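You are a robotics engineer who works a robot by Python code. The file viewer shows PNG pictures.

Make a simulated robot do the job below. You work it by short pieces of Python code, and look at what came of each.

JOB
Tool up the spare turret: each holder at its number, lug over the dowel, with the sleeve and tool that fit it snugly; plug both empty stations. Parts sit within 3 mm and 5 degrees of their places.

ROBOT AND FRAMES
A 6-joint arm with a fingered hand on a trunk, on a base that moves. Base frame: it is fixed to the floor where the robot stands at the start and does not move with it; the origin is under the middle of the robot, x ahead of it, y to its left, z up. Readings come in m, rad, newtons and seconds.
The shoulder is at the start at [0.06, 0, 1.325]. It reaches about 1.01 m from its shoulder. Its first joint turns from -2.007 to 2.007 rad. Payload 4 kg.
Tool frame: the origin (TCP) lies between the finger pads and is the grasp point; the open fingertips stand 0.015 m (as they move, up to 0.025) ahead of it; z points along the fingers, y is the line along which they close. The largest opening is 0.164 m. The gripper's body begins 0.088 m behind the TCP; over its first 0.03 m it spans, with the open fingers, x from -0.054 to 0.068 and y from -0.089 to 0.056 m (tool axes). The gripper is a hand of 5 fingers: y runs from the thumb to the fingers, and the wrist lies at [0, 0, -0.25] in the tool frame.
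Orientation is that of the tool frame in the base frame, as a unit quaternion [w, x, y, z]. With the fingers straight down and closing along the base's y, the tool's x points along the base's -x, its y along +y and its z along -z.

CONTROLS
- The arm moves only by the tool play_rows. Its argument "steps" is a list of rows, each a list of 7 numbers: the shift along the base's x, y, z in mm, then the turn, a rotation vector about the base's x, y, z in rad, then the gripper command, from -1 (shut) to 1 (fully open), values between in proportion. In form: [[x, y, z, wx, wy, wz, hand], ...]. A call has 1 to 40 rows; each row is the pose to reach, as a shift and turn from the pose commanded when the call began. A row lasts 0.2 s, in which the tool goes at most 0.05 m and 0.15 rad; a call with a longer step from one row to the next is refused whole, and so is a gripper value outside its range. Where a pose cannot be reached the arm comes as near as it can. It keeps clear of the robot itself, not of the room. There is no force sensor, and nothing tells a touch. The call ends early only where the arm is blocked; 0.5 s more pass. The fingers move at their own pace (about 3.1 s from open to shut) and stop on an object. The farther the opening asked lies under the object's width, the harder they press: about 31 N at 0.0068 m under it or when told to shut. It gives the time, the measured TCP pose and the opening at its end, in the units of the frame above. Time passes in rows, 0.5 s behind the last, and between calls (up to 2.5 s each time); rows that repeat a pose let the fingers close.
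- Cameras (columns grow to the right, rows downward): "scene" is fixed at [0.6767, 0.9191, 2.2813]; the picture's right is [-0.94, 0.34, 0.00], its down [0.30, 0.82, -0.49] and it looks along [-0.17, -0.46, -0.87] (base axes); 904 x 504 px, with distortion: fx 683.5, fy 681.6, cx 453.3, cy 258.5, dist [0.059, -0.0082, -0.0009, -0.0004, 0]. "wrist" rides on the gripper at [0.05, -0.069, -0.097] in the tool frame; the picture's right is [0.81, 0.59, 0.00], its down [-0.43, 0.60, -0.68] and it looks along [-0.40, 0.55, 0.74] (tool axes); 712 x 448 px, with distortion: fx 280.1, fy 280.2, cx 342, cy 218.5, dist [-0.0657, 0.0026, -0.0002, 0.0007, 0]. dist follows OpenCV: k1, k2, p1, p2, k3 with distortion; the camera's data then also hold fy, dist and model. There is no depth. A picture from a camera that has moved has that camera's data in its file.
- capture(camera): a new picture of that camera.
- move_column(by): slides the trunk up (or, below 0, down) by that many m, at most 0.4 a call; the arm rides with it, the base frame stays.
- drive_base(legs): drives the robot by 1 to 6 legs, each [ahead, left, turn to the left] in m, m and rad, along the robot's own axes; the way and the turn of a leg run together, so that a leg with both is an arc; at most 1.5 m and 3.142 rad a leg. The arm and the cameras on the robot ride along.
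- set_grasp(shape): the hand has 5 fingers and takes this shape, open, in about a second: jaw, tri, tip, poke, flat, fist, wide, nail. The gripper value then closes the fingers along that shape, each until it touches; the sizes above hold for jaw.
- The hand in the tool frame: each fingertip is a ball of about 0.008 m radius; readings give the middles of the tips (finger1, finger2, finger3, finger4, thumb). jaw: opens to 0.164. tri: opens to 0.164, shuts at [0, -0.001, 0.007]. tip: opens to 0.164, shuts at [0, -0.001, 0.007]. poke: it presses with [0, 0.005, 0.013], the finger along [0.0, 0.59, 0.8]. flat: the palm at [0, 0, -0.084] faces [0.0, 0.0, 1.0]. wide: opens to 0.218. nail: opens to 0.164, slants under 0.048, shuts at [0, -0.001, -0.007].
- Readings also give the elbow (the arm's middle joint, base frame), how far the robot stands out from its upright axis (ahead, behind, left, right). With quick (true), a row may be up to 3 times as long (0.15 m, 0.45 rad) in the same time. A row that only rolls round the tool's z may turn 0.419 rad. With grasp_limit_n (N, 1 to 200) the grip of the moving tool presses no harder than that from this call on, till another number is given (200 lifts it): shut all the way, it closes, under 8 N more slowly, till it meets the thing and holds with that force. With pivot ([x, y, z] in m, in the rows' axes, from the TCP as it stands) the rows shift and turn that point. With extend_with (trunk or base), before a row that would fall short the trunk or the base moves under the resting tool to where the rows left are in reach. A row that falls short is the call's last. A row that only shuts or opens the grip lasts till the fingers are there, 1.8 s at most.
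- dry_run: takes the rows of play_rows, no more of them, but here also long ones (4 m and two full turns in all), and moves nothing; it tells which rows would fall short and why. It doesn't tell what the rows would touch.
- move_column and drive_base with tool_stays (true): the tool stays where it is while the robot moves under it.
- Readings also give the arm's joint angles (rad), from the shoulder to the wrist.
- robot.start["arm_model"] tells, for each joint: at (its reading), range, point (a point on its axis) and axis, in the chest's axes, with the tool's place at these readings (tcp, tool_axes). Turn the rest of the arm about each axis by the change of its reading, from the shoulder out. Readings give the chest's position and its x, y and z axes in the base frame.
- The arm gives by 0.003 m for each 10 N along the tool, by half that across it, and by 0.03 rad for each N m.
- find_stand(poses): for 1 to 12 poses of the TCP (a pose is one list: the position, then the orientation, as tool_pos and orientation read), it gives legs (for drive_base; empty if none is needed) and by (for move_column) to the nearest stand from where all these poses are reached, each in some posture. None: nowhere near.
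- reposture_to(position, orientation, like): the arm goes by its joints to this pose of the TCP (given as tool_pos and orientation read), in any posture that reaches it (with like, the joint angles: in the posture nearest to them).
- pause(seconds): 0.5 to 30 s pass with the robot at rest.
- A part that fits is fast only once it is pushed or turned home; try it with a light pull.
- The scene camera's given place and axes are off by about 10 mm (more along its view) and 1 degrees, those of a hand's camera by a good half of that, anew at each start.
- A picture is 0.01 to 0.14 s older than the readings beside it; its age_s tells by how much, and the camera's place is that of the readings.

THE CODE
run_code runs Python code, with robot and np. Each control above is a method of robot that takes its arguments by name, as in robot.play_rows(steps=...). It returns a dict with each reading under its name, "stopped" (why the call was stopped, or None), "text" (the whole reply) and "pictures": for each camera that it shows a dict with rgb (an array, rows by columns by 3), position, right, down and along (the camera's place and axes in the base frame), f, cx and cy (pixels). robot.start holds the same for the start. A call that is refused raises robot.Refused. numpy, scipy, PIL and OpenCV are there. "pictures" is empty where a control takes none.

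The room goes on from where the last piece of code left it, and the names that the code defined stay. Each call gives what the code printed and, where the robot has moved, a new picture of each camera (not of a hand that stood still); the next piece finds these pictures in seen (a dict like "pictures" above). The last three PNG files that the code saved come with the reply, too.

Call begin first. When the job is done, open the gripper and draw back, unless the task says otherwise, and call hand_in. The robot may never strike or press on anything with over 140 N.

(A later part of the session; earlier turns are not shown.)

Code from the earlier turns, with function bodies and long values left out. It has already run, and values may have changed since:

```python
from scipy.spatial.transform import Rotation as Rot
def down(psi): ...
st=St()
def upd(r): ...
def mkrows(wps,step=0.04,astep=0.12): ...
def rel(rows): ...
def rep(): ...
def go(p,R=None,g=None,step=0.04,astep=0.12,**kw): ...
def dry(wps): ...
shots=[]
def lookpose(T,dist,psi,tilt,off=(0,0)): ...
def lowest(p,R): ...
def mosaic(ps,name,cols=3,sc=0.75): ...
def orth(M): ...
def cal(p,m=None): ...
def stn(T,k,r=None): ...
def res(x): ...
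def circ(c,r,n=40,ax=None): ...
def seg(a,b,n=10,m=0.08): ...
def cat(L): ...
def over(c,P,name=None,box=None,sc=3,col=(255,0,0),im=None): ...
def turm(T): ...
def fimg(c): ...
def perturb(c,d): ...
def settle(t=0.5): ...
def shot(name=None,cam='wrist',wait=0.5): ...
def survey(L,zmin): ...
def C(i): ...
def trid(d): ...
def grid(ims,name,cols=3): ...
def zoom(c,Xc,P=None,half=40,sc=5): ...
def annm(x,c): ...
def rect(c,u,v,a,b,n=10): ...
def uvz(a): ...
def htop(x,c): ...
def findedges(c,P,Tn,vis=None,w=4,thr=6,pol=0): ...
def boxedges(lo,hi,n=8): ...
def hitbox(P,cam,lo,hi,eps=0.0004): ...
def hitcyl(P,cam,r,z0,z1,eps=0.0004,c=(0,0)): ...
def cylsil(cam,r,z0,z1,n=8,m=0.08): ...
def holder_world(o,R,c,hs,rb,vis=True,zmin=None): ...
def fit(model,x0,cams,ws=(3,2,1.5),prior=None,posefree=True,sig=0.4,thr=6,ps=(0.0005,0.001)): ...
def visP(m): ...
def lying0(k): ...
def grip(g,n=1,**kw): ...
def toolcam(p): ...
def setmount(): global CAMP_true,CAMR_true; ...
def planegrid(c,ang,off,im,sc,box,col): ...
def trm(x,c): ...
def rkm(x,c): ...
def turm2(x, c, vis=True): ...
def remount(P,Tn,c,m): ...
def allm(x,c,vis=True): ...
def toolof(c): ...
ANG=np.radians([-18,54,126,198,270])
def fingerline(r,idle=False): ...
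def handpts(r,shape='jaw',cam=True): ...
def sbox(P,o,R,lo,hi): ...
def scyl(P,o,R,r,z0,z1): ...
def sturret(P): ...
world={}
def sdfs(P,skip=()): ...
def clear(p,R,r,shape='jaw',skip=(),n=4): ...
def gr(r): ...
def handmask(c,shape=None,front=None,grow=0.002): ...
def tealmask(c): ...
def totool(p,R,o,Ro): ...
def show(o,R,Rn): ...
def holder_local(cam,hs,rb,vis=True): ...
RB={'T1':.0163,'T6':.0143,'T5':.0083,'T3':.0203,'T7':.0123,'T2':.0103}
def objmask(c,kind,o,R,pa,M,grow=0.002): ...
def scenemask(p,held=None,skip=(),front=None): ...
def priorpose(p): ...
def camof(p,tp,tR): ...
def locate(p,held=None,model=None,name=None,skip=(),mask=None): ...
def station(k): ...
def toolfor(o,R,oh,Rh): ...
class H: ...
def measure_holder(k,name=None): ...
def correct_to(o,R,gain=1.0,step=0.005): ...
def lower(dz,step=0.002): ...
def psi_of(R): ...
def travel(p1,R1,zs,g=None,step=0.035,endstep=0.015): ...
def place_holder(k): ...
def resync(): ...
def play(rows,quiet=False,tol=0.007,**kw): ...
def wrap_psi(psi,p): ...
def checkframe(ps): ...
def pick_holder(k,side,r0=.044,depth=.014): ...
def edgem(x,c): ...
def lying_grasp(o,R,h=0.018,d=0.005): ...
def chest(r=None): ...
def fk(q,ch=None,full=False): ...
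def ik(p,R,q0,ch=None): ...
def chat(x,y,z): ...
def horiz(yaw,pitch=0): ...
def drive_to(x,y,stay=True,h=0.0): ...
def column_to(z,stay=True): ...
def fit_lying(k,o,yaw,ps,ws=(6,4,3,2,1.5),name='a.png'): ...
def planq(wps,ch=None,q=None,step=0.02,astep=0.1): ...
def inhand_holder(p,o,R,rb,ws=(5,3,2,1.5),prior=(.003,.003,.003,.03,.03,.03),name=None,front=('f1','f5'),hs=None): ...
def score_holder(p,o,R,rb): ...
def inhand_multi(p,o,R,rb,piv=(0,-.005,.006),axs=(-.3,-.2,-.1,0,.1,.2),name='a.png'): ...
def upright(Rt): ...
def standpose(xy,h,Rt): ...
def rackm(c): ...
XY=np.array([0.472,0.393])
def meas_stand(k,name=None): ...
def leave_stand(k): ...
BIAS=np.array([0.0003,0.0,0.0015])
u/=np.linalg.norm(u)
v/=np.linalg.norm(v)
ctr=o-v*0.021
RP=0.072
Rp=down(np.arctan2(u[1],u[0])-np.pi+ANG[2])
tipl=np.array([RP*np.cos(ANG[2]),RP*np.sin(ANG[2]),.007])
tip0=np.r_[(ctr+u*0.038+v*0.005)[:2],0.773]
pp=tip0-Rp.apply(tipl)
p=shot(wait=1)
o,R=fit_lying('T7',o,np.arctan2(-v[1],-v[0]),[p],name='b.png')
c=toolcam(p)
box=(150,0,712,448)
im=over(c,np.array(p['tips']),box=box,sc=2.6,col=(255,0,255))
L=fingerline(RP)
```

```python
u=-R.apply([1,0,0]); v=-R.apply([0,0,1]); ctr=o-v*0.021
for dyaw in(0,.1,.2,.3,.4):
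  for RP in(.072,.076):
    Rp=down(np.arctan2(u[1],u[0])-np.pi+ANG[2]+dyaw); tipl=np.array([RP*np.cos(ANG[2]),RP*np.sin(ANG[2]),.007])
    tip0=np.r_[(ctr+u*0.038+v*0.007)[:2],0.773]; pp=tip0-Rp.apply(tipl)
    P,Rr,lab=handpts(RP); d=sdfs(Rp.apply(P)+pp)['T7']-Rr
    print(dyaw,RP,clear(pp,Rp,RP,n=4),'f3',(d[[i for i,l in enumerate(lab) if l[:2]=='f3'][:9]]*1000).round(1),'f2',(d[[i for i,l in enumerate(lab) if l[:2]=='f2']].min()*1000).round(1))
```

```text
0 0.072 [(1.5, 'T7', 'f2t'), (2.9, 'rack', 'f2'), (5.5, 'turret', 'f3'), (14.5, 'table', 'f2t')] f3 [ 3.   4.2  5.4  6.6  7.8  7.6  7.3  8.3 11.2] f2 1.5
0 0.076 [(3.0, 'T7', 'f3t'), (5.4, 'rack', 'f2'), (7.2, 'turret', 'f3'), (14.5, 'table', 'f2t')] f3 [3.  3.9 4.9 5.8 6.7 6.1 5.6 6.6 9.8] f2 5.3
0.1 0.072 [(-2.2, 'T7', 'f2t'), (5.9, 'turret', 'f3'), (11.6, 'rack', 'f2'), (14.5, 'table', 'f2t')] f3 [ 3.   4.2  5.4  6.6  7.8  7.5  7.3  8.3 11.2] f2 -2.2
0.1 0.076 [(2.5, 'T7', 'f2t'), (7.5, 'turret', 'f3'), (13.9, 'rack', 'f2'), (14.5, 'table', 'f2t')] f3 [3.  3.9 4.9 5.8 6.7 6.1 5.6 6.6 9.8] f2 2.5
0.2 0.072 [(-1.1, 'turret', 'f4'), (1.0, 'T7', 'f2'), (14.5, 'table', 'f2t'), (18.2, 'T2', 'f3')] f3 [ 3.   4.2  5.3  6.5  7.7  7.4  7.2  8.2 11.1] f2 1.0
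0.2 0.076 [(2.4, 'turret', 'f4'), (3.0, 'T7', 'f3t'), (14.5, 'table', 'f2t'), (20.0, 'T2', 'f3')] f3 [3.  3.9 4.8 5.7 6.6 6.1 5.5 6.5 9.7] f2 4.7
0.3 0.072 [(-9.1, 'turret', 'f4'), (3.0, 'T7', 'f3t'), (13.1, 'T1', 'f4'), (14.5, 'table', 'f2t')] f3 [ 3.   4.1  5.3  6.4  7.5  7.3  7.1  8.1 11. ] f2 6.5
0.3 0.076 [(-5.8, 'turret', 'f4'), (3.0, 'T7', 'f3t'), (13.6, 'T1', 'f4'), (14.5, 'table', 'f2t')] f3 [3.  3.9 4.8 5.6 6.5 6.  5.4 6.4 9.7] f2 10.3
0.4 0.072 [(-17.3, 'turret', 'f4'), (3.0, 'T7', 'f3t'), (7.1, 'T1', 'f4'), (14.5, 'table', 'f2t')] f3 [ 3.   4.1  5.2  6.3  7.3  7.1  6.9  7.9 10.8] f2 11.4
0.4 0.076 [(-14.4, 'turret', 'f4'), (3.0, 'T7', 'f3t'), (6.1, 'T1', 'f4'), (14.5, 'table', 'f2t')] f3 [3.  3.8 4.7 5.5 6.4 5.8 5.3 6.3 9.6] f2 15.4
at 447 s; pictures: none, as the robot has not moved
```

```python
RP=.076; Rp=down(np.arctan2(u[1],u[0])-np.pi+ANG[2]+0.02); tipl=np.array([RP*np.cos(ANG[2]),RP*np.sin(ANG[2]),.007])
tip0=np.r_[(ctr+u*0.0385+v*0.007)[:2],0.773]; pp=tip0-Rp.apply(tipl); print(clear(pp,Rp,RP))
go(pp+[0,0,.06]-BIAS,Rp,gr(RP),step=0.015); p=shot()
oh,Rn=totool(pp,Rp,o,R); a,b=inhand_holder(p,oh+[0,0,.06],Rn,RB['T7'],front=None,ws=(6,4,2,1.5),name='a.png'); show(a,b,Rn); d=st.R.apply(a-oh); print(d)
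assert np.hypot(*d[:2])<0.003 and fit.n>90
go(st.p+d*[1,1,0]-[0,0,.02],st.R,step=0.008,quiet=True); go(st.p-[0,0,.04],st.R,step=0.006); p=shot()
a,b=inhand_holder(p,oh,Rn,RB['T7'],front=None,ws=(6,4,2,1.5)); show(a,b,Rn); print(oh,p['tips'])
pd=-u*np.cos(0.4)+v*np.sin(0.4)
go(st.p+pd*0.014,st.R,step=0.002); p=shot()
o,R=fit_lying('T7',o+pd*0.010,np.arctan2(-v[1],-v[0]),[p],ws=(10,8,6,4,3,2,1.5),name='b.png'); print(p['tips'])
```

```text
[(3.5, 'T7', 'f3t'), (6.6, 'rack', 'f2'), (6.9, 'turret', 'f3'), (14.5, 'table', 'f2t')]
t 448.2 pos [0.3792 0.2289 0.8402] err mm [-1.3  1.6  1.7] rot [-0.0024  0.0038 -0.0005] gap 0.1362 q [-0.342, 0.948, 0.0, 1.714, 0.0, 0.482, -0.157]
  in hand mm [-12.52  39.52  61.49] tilt mrad [-6.6  2.3 -0.6] tip [22.97 66.37 61.23] med 0.27 n 189 sd [0.07 0.08 0.13 1.89 2.31 1.68]
[ 0.0013 -0.0018 -0.0598]
t 451.5 pos [0.38   0.2261 0.7809] err mm [-1.8  0.6  2.4] rot [-0.0024  0.0038 -0.0005] gap 0.1362 q [-0.339, 1.091, 0.0, 1.634, 0.0, 0.419, -0.161]
  in hand mm [-10.45  40.08   2.57] tilt mrad [-12.1 -10.5   0.1] tip [25.02 66.96  2.62] med 0.22 n 165 sd [0.06 0.06 0.07 1.23 1.83 1.39]
[-0.0103  0.0393  0.0017] [[0.0724, -0.0247, 0.0069], [0.0451, 0.0608, 0.0065], [-0.0453, 0.0619, 0.0066], [-0.0723, -0.0233, 0.0074], [0.0002, -0.076, 0.0066]]
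t 453.9 pos [0.3695 0.2346 0.7806] err mm [-0.4  1.8  2.1] rot [-0.0017  0.001  -0.0005] gap 0.1365 q [-0.36, 1.079, 0.0, 1.662, 0.002, 0.4, -0.14]
T7 [ 0.4129  0.2398  0.7775 -1.6567] 0.2906237103202537 147
[[0.0724, -0.0247, 0.0069], [0.0451, 0.0608, 0.0065], [-0.0434, 0.0623, 0.0057], [-0.0723, -0.0233, 0.0074], [0.0002, -0.076, 0.0066]]
at 454 s; pictures: scene, wrist, a.png, b.png
```

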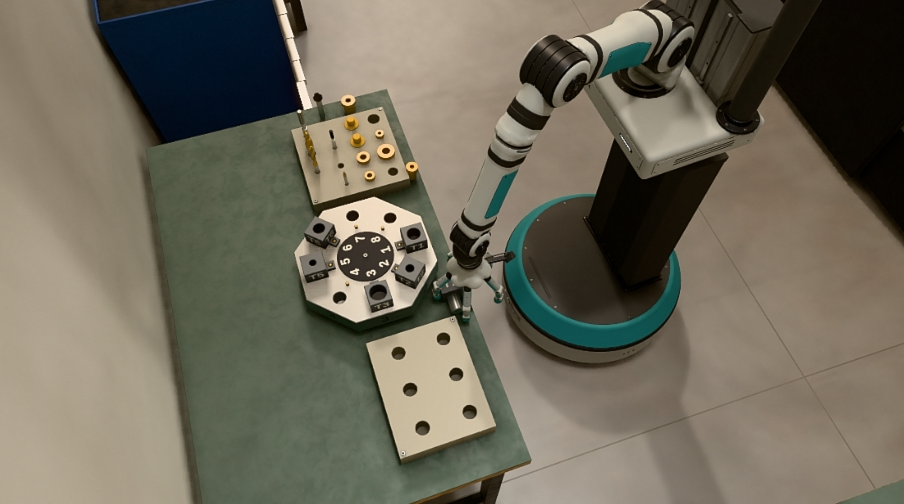

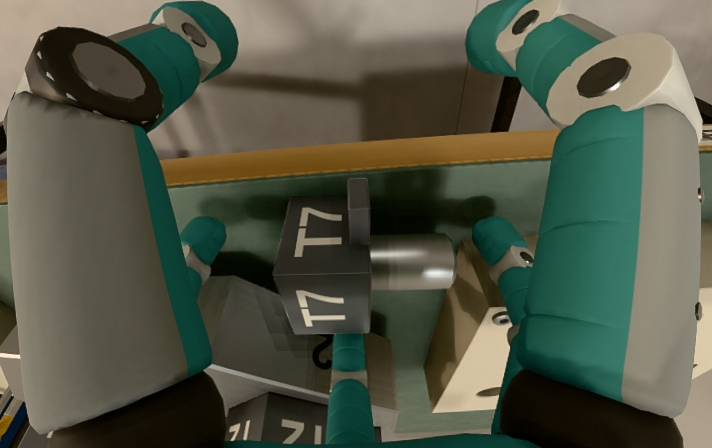

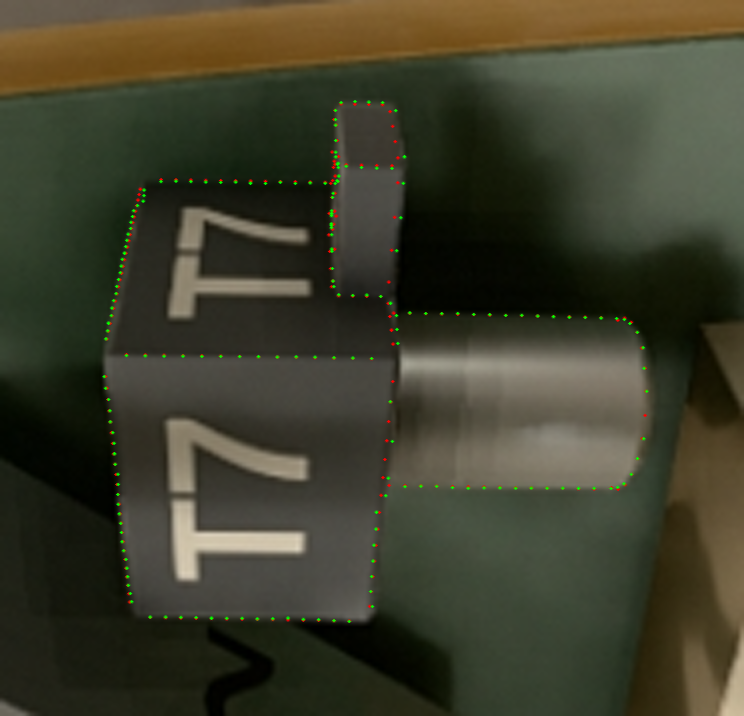

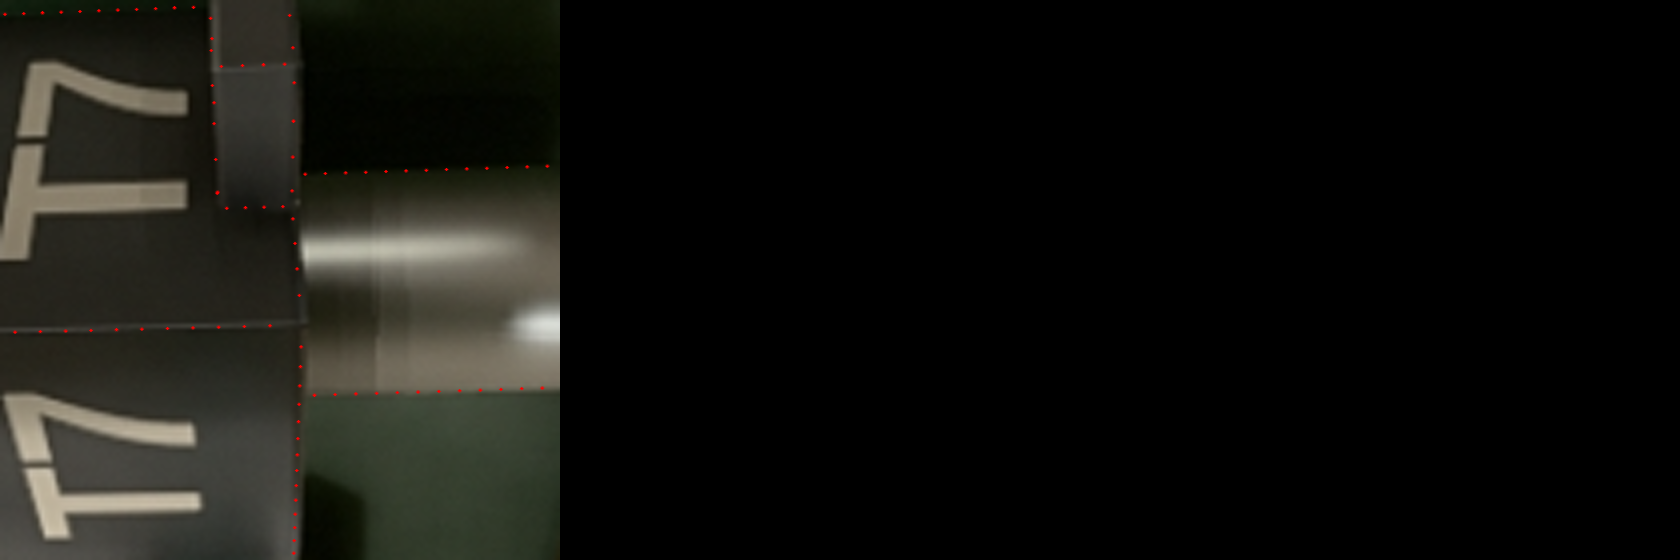

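```python
def yawof(R): z=R.apply([0,0,1.]); return np.arctan2(z[1],z[0])
pg,Rg=lying_grasp(o,R); print(clear(pg,Rg,.041))
pd=np.array([-0.70,0.714,0])
go(st.p+pd*0.013,st.R,step=0.002); p=shot()
o,R=fit_lying('T7',o+pd*0.011,yawof(R)+0.03,[p],ws=(10,8,6,4,3,2,1.5),name='b.png')
pg,Rg=lying_grasp(o,R); print(clear(pg,Rg,.041))
```

```text
[(-7.3, 'turret', 'f4'), (-2.3, 'T2', 'f4'), (4.0, 'T7', 'f1t'), (29.8, 'rack', 'f3')]
t 456.2 pos [0.359  0.2423 0.7804] err mm [-1.8  0.2  1.9] rot [-0.0024  0.0038 -0.0005] gap 0.1358 q [-0.382, 1.07, 0.0, 1.686, 0.0, 0.386, -0.115]
T7 [ 0.409   0.2446  0.7752 -1.7049] 0.43123902507174516 84
[(-2.7, 'turret', 'f4'), (3.2, 'T2', 'f4'), (4.0, 'T7', 'f1t'), (26.9, 'rack', 'f3')]
at 457 s; pictures: scene, wrist, b.png
```

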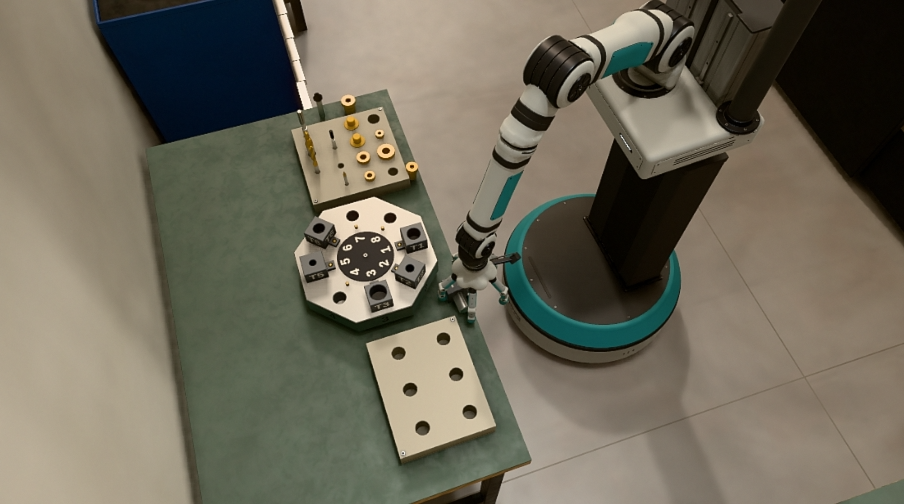

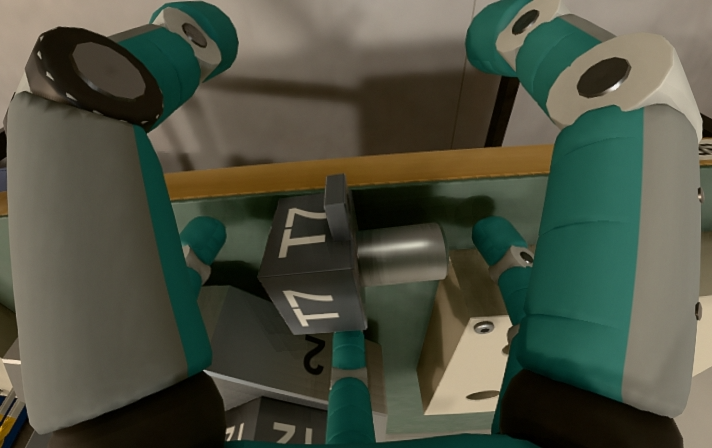

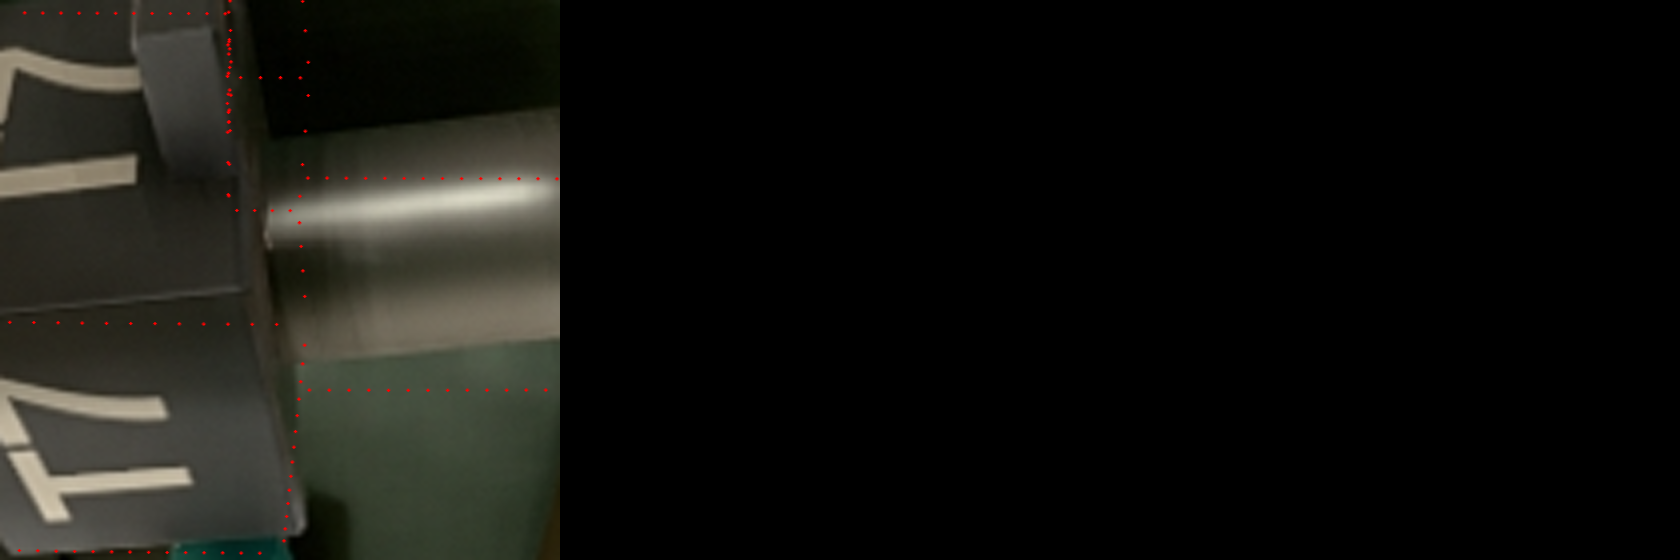

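```python
import io,contextlib
def lying_multi(k,os_,yaws,p):
    best=[]
    for o_ in os_:
        for y in yaws:
            with contextlib.redirect_stdout(io.StringIO()): a,b=fit_lying(k,o_,y,[p],ws=(8,5,3,2,1.5),name='b.png')
            best.append((fit.n*np.exp(-fit.med),a,yawof(b)))
    best.sort(key=lambda t:-t[0]); print([(round(t[0]),round(t[2],3)) for t in best])
    return fit_lying(k,best[0][1],best[0][2],[p],ws=(2,1.5),name='b.png')
o,R=lying_multi('T7',[np.array([0.405,0.243,0]),np.array([0.404,0.239,0])],[-1.58,-1.5,-1.42],p)
pg,Rg=lying_grasp(o,R); print(clear(pg,Rg,.041))
```

```text
[(130, np.float64(-1.536)), (128, np.float64(-1.536)), (125, np.float64(-1.536)), (74, np.float64(-1.502)), (46, np.float64(-1.403)), (45, np.float64(-1.404))]
T7 [ 0.3996  0.2434  0.7772 -1.5362] 0.23065777511720983 161
[(4.0, 'T7', 'f1t'), (4.7, 'turret', 'f4'), (11.7, 'T2', 'f4'), (23.5, 'rack', 'f3')]
at 457 s; pictures: b.png
```

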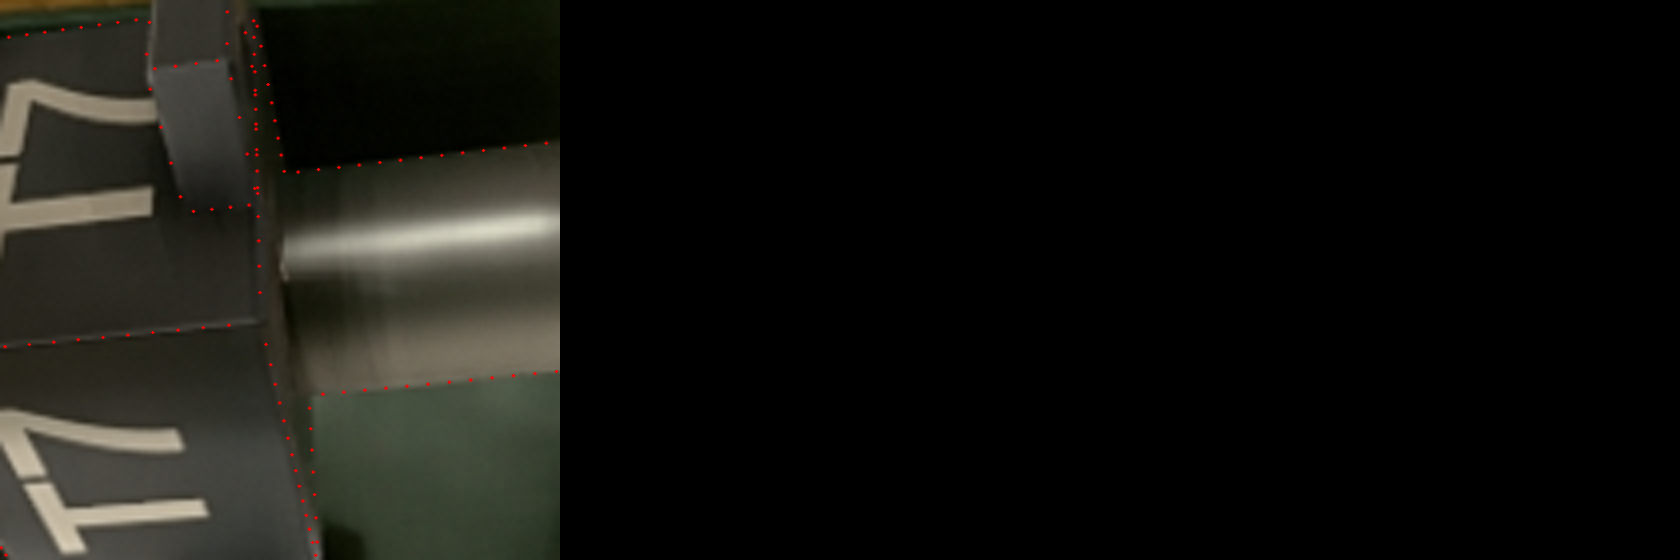

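```python
go(st.p+[0.004,-0.001,0],st.R,step=0.002,quiet=True); go(st.p+[0,0,.07],st.R,step=0.008,quiet=True); go(st.p+[0,0,.06],st.R,step=0.02,quiet=True)
column_to(1.115)
BIAS=np.array([-0.0008,0.0008,0.0015])
go(pg+[0,0,.10]-BIAS,Rg,gr(.041),step=0.02); grip(gr(.041))
go(pg+[0,0,.045]-BIAS,Rg,step=0.012); p=shot()
oh,Rn=totool(pg,Rg,o,R); H.Rn=Rn
a,b=inhand_holder(p,oh+[0,0,.045],Rn,RB['T7'],front=None,ws=(6,4,2,1.5),name='a.png'); show(a,b,Rn); print(oh)
```

```text
chest [-0.1802, 0.0502, 1.1171] None [0.3638, 0.2429, 0.9124]
t 466.8 pos [0.3999 0.227  0.9022] err mm [-1.1  0.4  1.2] rot [-0.002  -0.002  -0.0006] gap 0.0651 q [-0.328, 0.562, 0.0, 1.737, -0.002, 0.84, -1.274]
t 468.5 pos [0.3995 0.2273 0.847 ] err mm [-1.5  0.7  1. ] rot [-0.002   0.002  -0.0046] gap 0.0656 q [-0.33, 0.661, 0.0, 1.74, 0.0, 0.74, -1.272]
  in hand mm [-0.07 15.7  69.65] tilt mrad [ -2.2 -28.2   7.6] tip [-0.4  60.19 69.55] med 0.23 n 150 sd [0.07 0.06 0.21 1.29 2.35 1.37]
[-0.      0.016   0.0253]
at 469 s; pictures: scene, wrist, a.png
```

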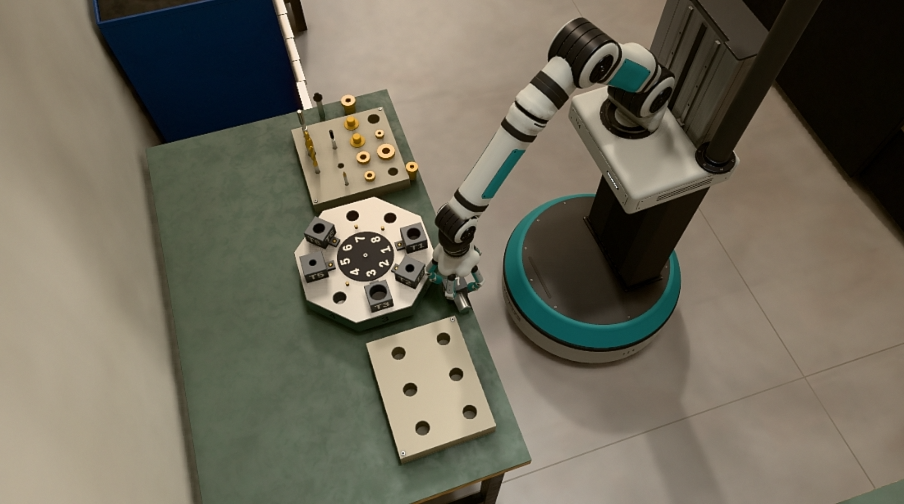

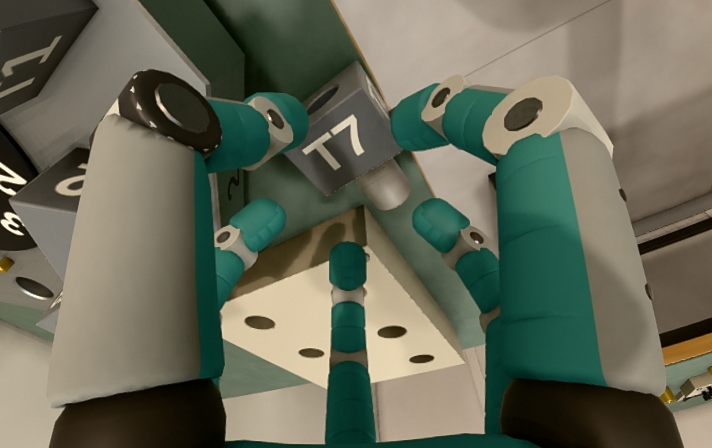

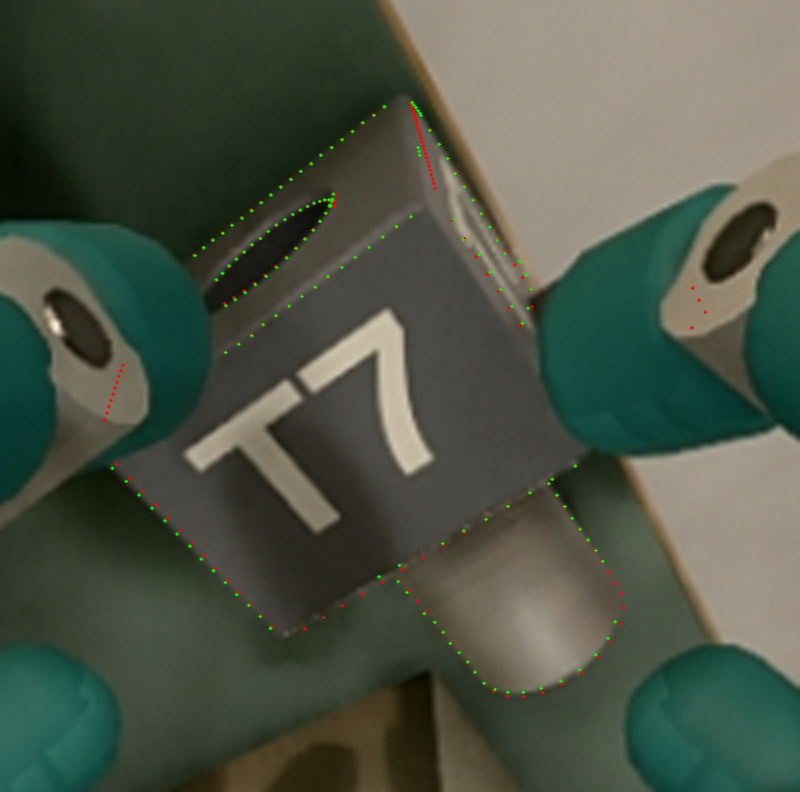

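```python
oh=np.array([0,0.016,0.0248]); d=st.R.apply(a-oh); print(d)
go(st.p+d,st.R,step=0.007,quiet=True); p=shot()
a,b=inhand_holder(p,oh,Rn,RB['T7']); show(a,b,Rn); assert fit.n>90 and abs(a[2]-oh[2])<0.0015
grip(-1,2,grasp_limit_n=200); print(st.last['finger_gap'],st.last['fingertips'])
go(st.p+[0,0,.015],st.R,step=0.004,quiet=True); p=shot()
a,b=inhand_multi(p,a,Rn,RB['T7'],axs=(0,.05,.1)); show(a,b,Rn); print(st.last['finger_gap'],st.last['fingertips'])
assert fit.n>90 and a[2]<0.0275 and 0.044<st.last['finger_gap']<0.051
H.oh,H.Rh=a,b; del world['T7']
W=[(np.r_[st.p[:2],0.90],st.R),([0.48,0.39,0.905],down(1.53)),([0.46,0.39,0.91],horiz(-0.04,0.06))]
Q=planq(W); print(abs(Q).max(0)); assert abs(Q[:,5]).max()<1.36
play(mkrows([(*W[0],None,0.015),(*W[1],None,0.025)],astep=0.14)+[]); p=shot(wait=0)
a,b=inhand_multi(p,a,b,RB['T7'],axs=(-.03,.03,.08)); show(a,b,Rn); assert a[2]<0.029
go(*W[2],step=0.02,astep=0.09); p=shot()
H.oh,H.Rh=inhand_multi(p,a,b,RB['T7'],axs=(-.05,0,.05)); show(H.oh,H.Rh,Rn); print(p['gap'],p['tips'])
```

```text
[ 0.0001 -0.0003 -0.0448]
  in hand mm [ 0.09 16.83 26.05] tilt mrad [ 3.  -4.6  5.6] tip [-0.16 61.33 26.18] med 0.26 n 186 sd [0.05 0.04 0.09 1.05 1.41 0.98]
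0.0471 [[0.0319, -0.0104, 0.0065], [0.0152, 0.0208, 0.0049], [-0.0139, 0.0216, 0.0054], [-0.0321, -0.0092, 0.0061], [-0.0002, -0.0294, 0.0062]]
scores [97, 97, 97, 97, 97, 97]
  in hand mm [-0.03 16.32 26.56] tilt mrad [26.2 -4.8  7.5] tip [-0.37 60.81 27.73] med 0.26 n 123 sd [0.06 0.05 0.1  1.25 1.69 1.32]
0.047 [[0.0312, -0.0096, 0.0059], [0.0132, 0.0207, 0.0052], [-0.0122, 0.0205, 0.0056], [-0.0307, -0.0086, 0.0054], [-0.0002, -0.0294, 0.0062]]
[0.8111 0.9433 0.     1.8871 2.244  1.2891 2.5873]
t 478.3 pos [0.4791 0.39   0.9061] err mm [-0.9  0.   1.1] rot [ 0.0028 -0.0029 -0.0045] gap 0.0466 q [-0.515, 0.922, 0.0, 1.098, 0.002, 1.117, -2.585]
scores [91, 91, 90, 90, 84, 52]
  in hand mm [-0.07 15.96 26.51] tilt mrad [19.7 -3.7  8.1] tip [-0.43 60.45 27.38] med 0.24 n 115 sd [0.06 0.05 0.1  1.27 1.9  1.22]
t 482.1 pos [0.4593 0.3909 0.9102] err mm [-0.7  0.9  0.2] rot [0.002  0.011  0.0009] gap 0.0467 q [-0.815, 0.925, 0.0, 1.869, -2.238, 1.278, -0.267]
scores [104, 104, 104, 104, 104, 104]
  in hand mm [ 0.26 16.27 26.48] tilt mrad [ 6.3 -9.1 -3.5] tip [ 0.42 60.77 26.76] med 0.23 n 131 sd [0.06 0.05 0.1  1.14 1.84 1.08]
0.0467 [[0.031, -0.0105, 0.0058], [0.0137, 0.0194, 0.0058], [-0.0141, 0.0207, 0.0049], [-0.0307, -0.0086, 0.0054], [-0.0001, -0.0301, 0.0054]]
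at 483 s; pictures: scene, wrist, a.png
```

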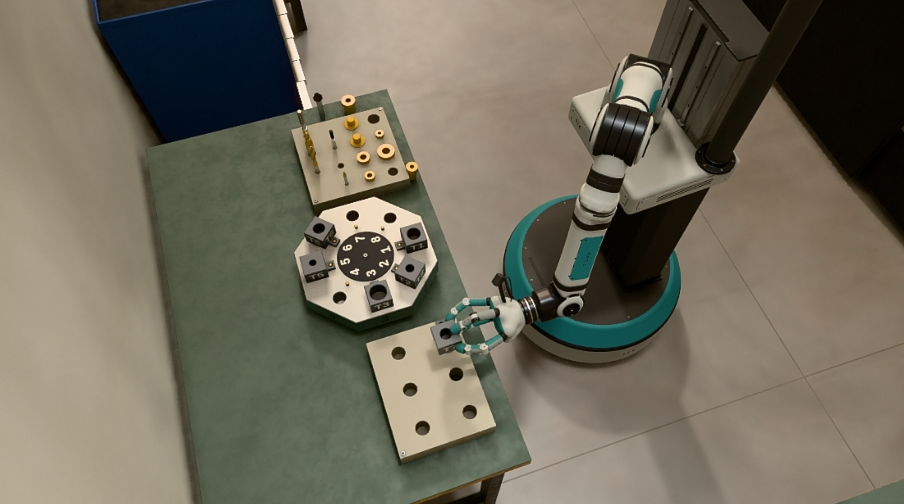

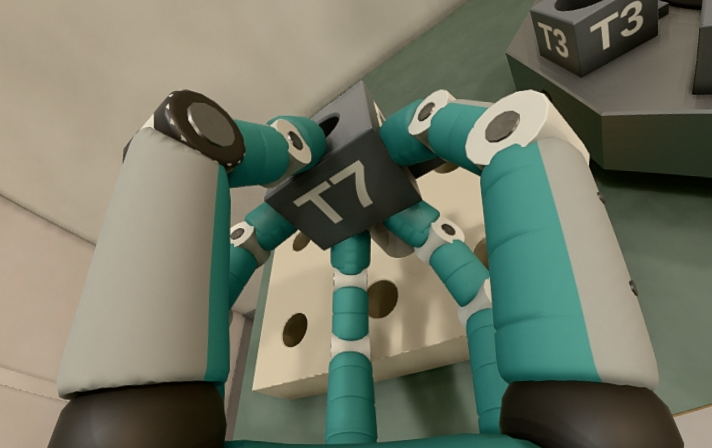

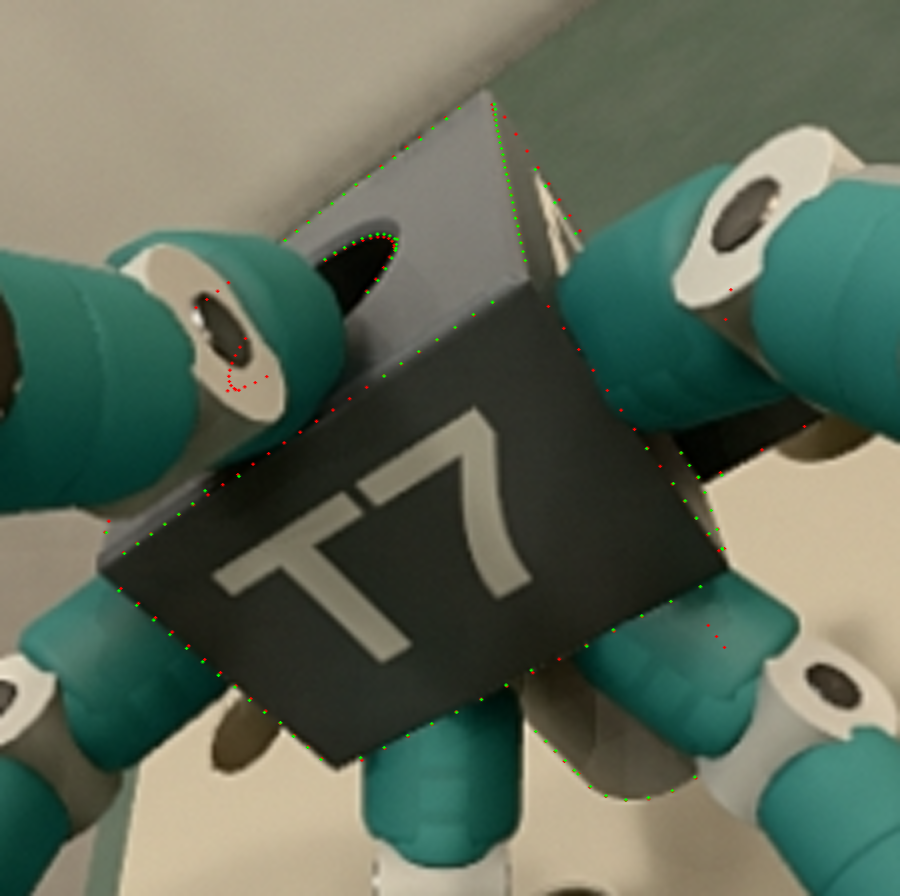

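```python
Rt=upright(st.R); print(clear(standpose(XY,0,Rt),Rt,.042))
column_to(1.04,stay=True)
go(standpose(XY,.012,Rt)-BIAS,Rt,step=0.008); meas_stand('T7')
z=H.R.apply([0,0,1.]); go(st.p-[0,0,H.o[2]-.0445-.8-0.003],Rot.from_rotvec(np.cross(z,[0,0,1.]))*st.R,step=0.002,quiet=True); meas_stand('T7')
assert H.R.apply([0,0,1.])[2]>0.9997
lower(H.o[2]-.0445-0.8+0.0005,0.001); meas_stand('T7'); assert H.o[2]-.0445<0.8012
grip(-1,2,grasp_limit_n=8); meas_stand('T7')
grip(gr(.042),2); meas_stand('T7','a.png')
```

```text
[(8.0, 'rack', 'f2'), (48.1, 'table', 'f2'), (124.2, 'turret', 'f1t'), (136.5, 'T2', 'f1')]
chest [-0.1793, 0.0509, 1.0419] None [0.4597, 0.3911, 0.9112]
t 486.4 pos [0.4461 0.3945 0.8722] err mm [-0.4  1.   0.8] rot [-0.0005  0.0028  0.0049] gap 0.0469 q [-0.838, 0.864, 0.0, 1.915, -2.231, 1.335, -0.279]
  located: vs prior [1.88 0.24 1.6 ] vs cmd [1.26 0.84 1.61] rot vs cmd [-0.9  0.8  2.5] n 65 med 0.21
  in hand [ 0.3 16.  26.2] tip [473.6 393.2 812.3] axis [ 0.003  -0.0036  1.    ] gap 0.0469
  located: vs prior [1.09 0.26 0.35] vs cmd [1.27 0.74 2.24] rot vs cmd [-4.4  0.4  2.1] n 68 med 0.19
  in hand [ 0.1 16.  26.3] tip [473.9 393.1 803.7] axis [-0.0003 -0.0009  1.    ] gap 0.0469
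  located: vs prior [ 1.05 -0.    1.43] vs cmd [1.21 1.24 1.75] rot vs cmd [-4.2 -1.3  1. ] n 75 med 0.21
  in hand [ 0.1 16.  26.3] tip [474.  393.6 799.1] axis [-0.003  -0.0015  1.    ] gap 0.0469
  located: vs prior [ 1.65 -0.1   1.84] vs cmd [1.13 1.1  2.48] rot vs cmd [-3.5 -3.7  1.5] n 69 med 0.24
  in hand [ 0.2 16.7 26.4] tip [473.5 393.4 799.2] axis [ 0.0095 -0.0036  0.9999] gap 0.0467
  located: vs prior [2.09 0.92 1.59] vs cmd [2.04 1.34 1.27] rot vs cmd [-3.5 -4.   3.2] n 58 med 0.29
  in hand [-0.3 16.3 25.6] tip [474.1 394.4 798.3] axis [-0.0019 -0.0078  1.    ] gap 0.0676
at 494 s; pictures: scene, wrist, a.png, b.png
```

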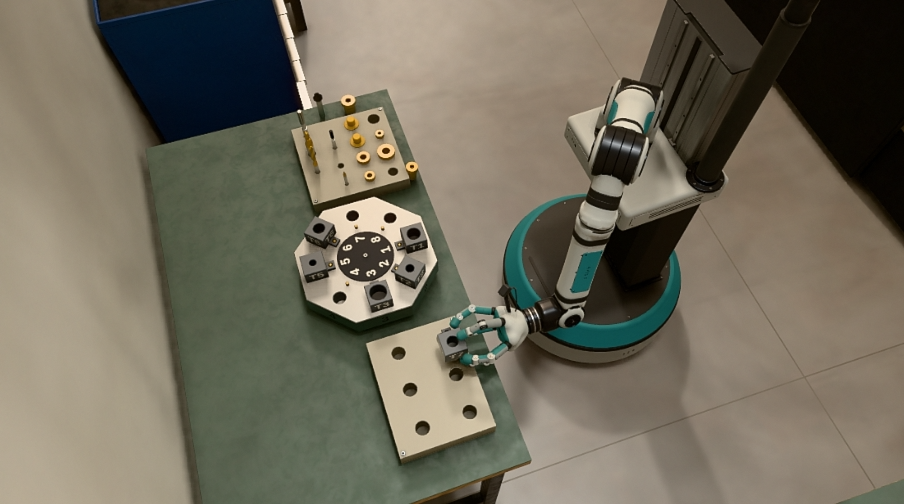

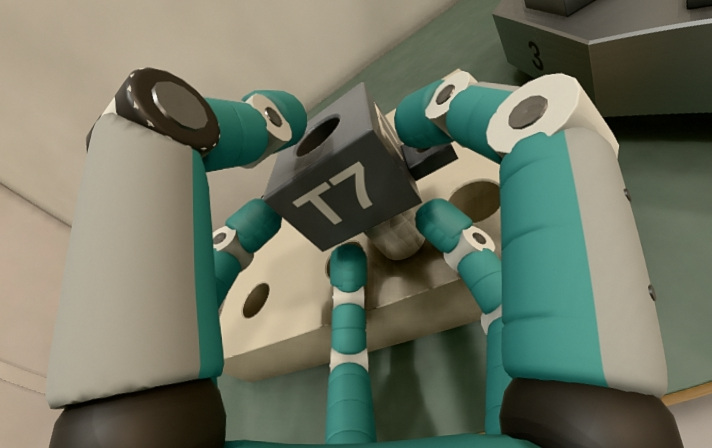

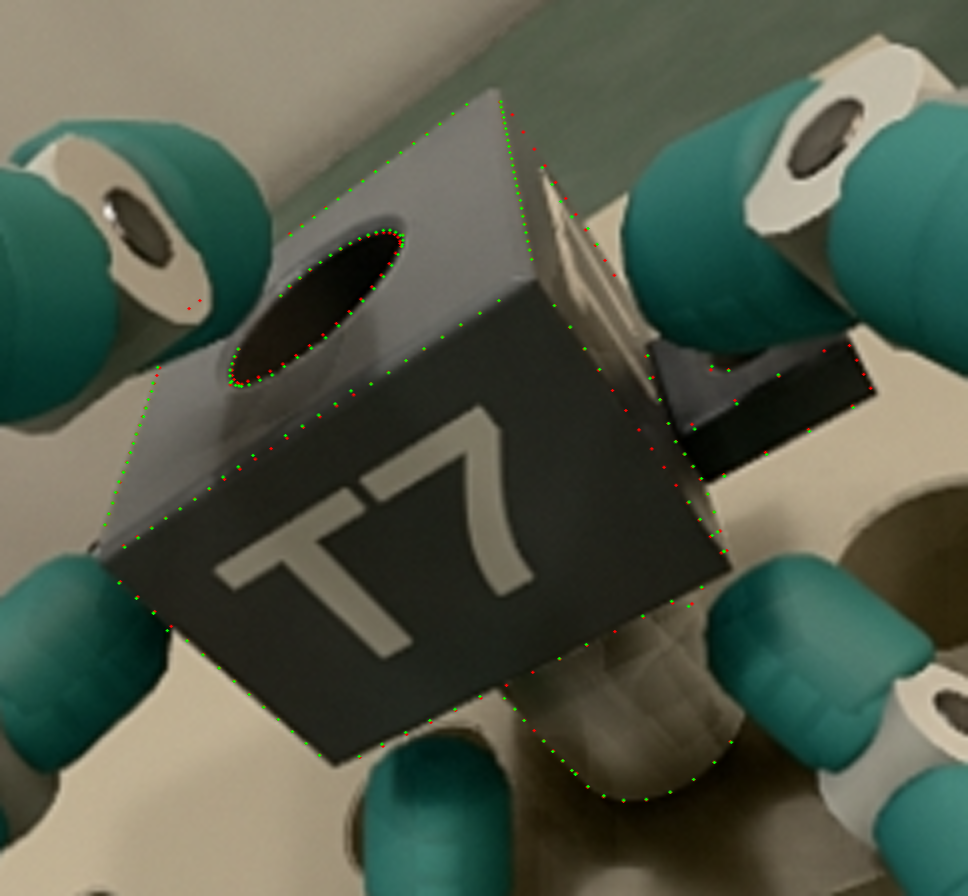

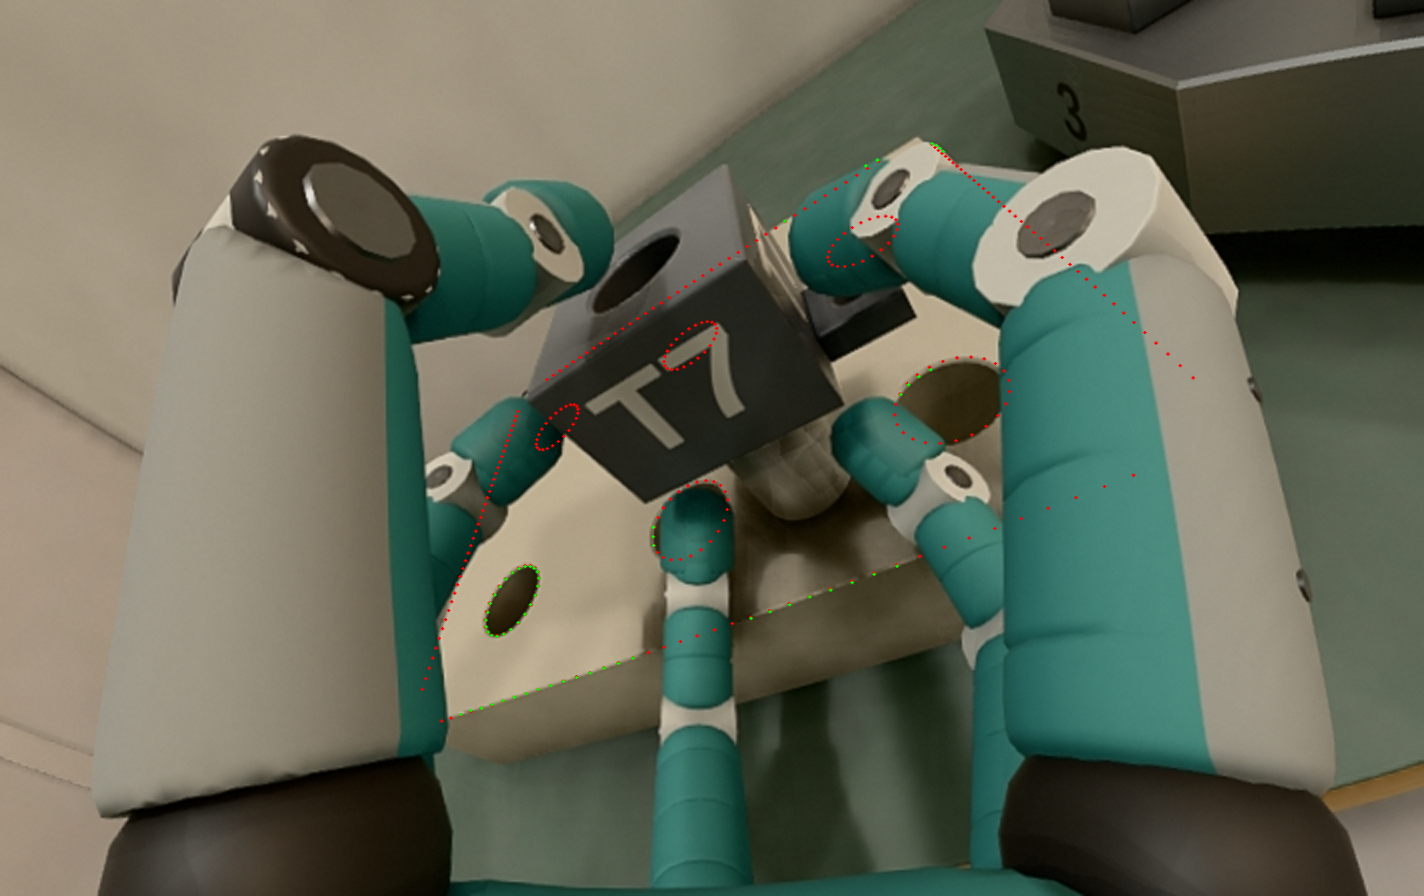

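```python
leave_stand('T7'); drive_to(0.0,0.0)
BIAS=np.array([0.0,0.0,0.0012]); pick_holder('T7',np.pi,r0=0.046)
```

```text
chest [-0.1795, 0.0523, 1.1987] None [0.4064, 0.3968, 1.0195]
t 501.9 pos [0.4499 0.3894 1.02  ] err mm [-0.1 -0.6  0. ] rot [-0.0011  0.0062 -0.0011] gap 0.0677 q [-0.534, 0.812, 0.0, 1.211, 0.003, 1.122, -2.035]
chest [-0.1777, 0.0503, 1.2554] None [0.4501, 0.3893, 1.0203]
base [-0.0037, -0.0014, 0.002] None [0.4474, 0.3898, 1.0219]
T7 clear [(6.0, 'T7', 'f5t'), (65.0, 'rack', 'f1t'), (101.6, 'turret', 'f2'), (110.1, 'T3', 'f2')] psi -3.171596040139981
  in hand mm [-0.15 -2.75 73.85] tilt mrad [-0.6 -1.4 11.2] tip [ -0.21  -2.73 118.35] med 0.3 n 177 sd [0.07 0.1  0.12 2.03 1.75 1.2 ]
  in hand mm [ 0.28 -4.98 35.55] tilt mrad [1.9 0.1 0.2] tip [ 0.29 -5.07 80.05] med 0.34 n 194 sd [0.05 0.08 0.07 1.49 1.27 0.91]
0.0559 [[0.0308, -0.0097, 0.0064], [0.0135, 0.0248, 0.0035], [-0.013, 0.026, 0.0038], [-0.0316, -0.0096, 0.0056], [0.0002, -0.0369, 0.0061]]
  in hand mm [ 0.3  -5.95 34.67] tilt mrad [-11.5   0.7   5.4] tip [ 0.33 -5.44 79.17] med 0.35 n 167 sd [0.06 0.08 0.07 1.65 1.64 1.  ]
at 526 s; pictures: scene, wrist, a.png
```

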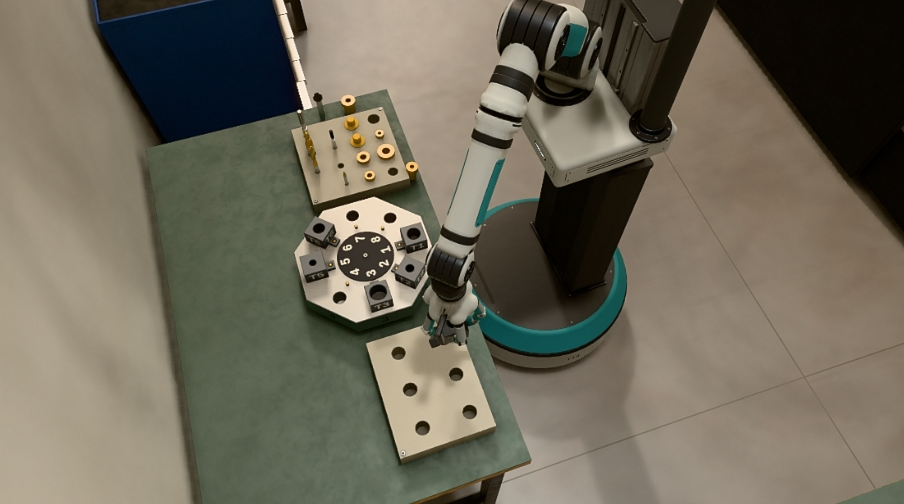

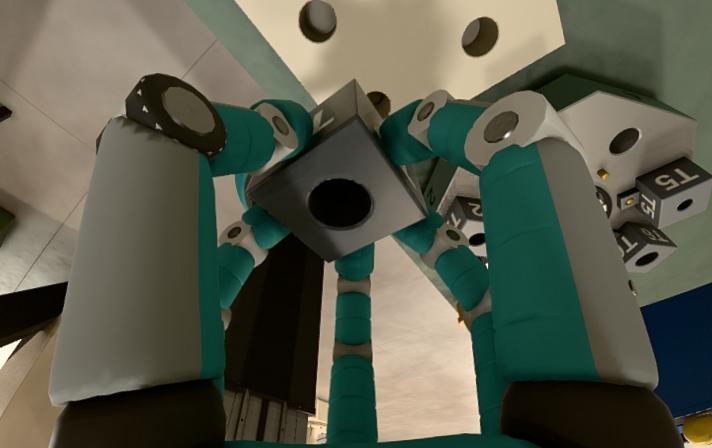

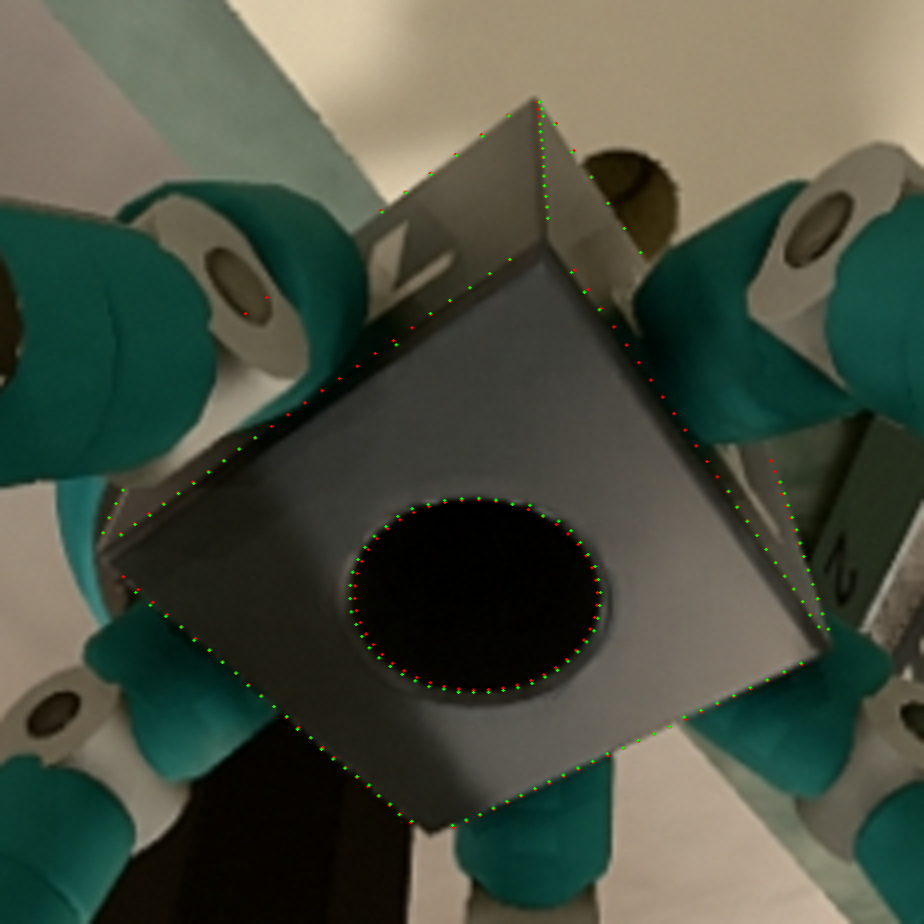

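```python
RB['T7']=.0128; H.oh,H.Rh=inhand_holder(shots[-1],H.oh,H.Rh,RB['T7']); show(H.oh,H.Rh,H.Rn)
place_holder('T7')
```

```text
in hand mm [ 0.37 -6.03 34.74] tilt mrad [-7.7  4.9  4.8] tip [ 0.59 -5.69 79.23] med 0.23 n 167 sd [0.06 0.09 0.07 1.7  1.58 1.02]
clear [(14.0, 'T6', 'f3'), (18.3, 'dowel', 'f2t'), (19.3, 'turret', 'f2t'), (22.1, 'disc', 'f2t')]
  located: vs prior [ 0.31  0.14 -0.21] vs cmd [-1.23 -0.21  0.58] rot vs cmd [ 1.5  1.5 -3.6] n 50 med 0.36
  in hand [ 0.3  -6.49 35.45] | body err [-1.25 -0.62 55.16] tip err [-1.56 -0.85 10.66] rot err [-5.1  7.   1.9] gap 0.0562
  located: vs prior [ 0.22 -0.54 -0.41] vs cmd [-1.12 -0.43  0.59] rot vs cmd [-4.4  0.8 -2.9] n 51 med 0.33
  in hand [ 0.36 -6.53 35.39] | body err [-0.13 -0.56 48.61] tip err [-0.22 -0.87  4.11] rot err [-7.   2.   1.2] gap 0.0566
  located: vs prior [-0.07 -0.28 -0.22] vs cmd [-0.77 -0.05  0.06] rot vs cmd [ 1.3  0.4 -0.9] n 50 med 0.36
  in hand [ 0.36 -6.39 35.55] | body err [ 0.34  0.56 36.77] tip err [ 0.27  0.72 -7.73] rot err [3.6 1.5 3.8] gap 0.0566
  located: vs prior [-0.46  0.65  0.52] vs cmd [-1.39  0.01  1.15] rot vs cmd [1.2 1.2 0.2] n 38 med 0.35
  in hand [ 0.27 -6.62 35.31] | body err [-0.22  0.37 17.34] tip err [ -0.1    0.48 -27.16] rot err [ 2.3 -2.7  2.2] gap 0.0565
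  located: vs prior [ 0.47 -0.14 -0.5 ] vs cmd [-1.25  0.09  0.01] rot vs cmd [ 1.1 -0.8 -2.2] n 47 med 0.46
  in hand [ 0.1  -6.55 35.54] | body err [0.15 0.52 3.63] tip err [  0.39   0.57 -40.87] rot err [ 1.  -5.5 -1.6] gap 0.0565
  located: vs prior [ 0.08 -0.09 -0.28] vs cmd [-0.82  0.14  0.95] rot vs cmd [ 0.8  1.7 -2.1] n 43 med 0.48
  in hand [ 0.21 -6.54 35.5 ] | body err [0.38 0.56 0.48] tip err [  0.45   0.58 -44.02] rot err [ 0.3 -1.5 -0.7] gap 0.0565
  located: vs prior [ 0.24 -0.12 -0.38] vs cmd [-1.03  0.07  0.89] rot vs cmd [-1.6 -0.9 -1. ] n 37 med 0.49
  in hand [-0.03 -6.51 35.49] | body err [0.51 0.44 0.45] tip err [  0.59   0.34 -44.05] rot err [-2.2 -1.8 -0.7] gap 0.071
t 546.5 pos [ 0.5769 -0.0333  0.9122] err mm [-1.1  0.4  1.1] rot [-0.0026 -0.0006 -0.0011] gap 0.071 q [0.066, 0.75, 0.0, 1.843, 0.002, 0.536, -1.595]
at 547 s; pictures: scene, wrist
```

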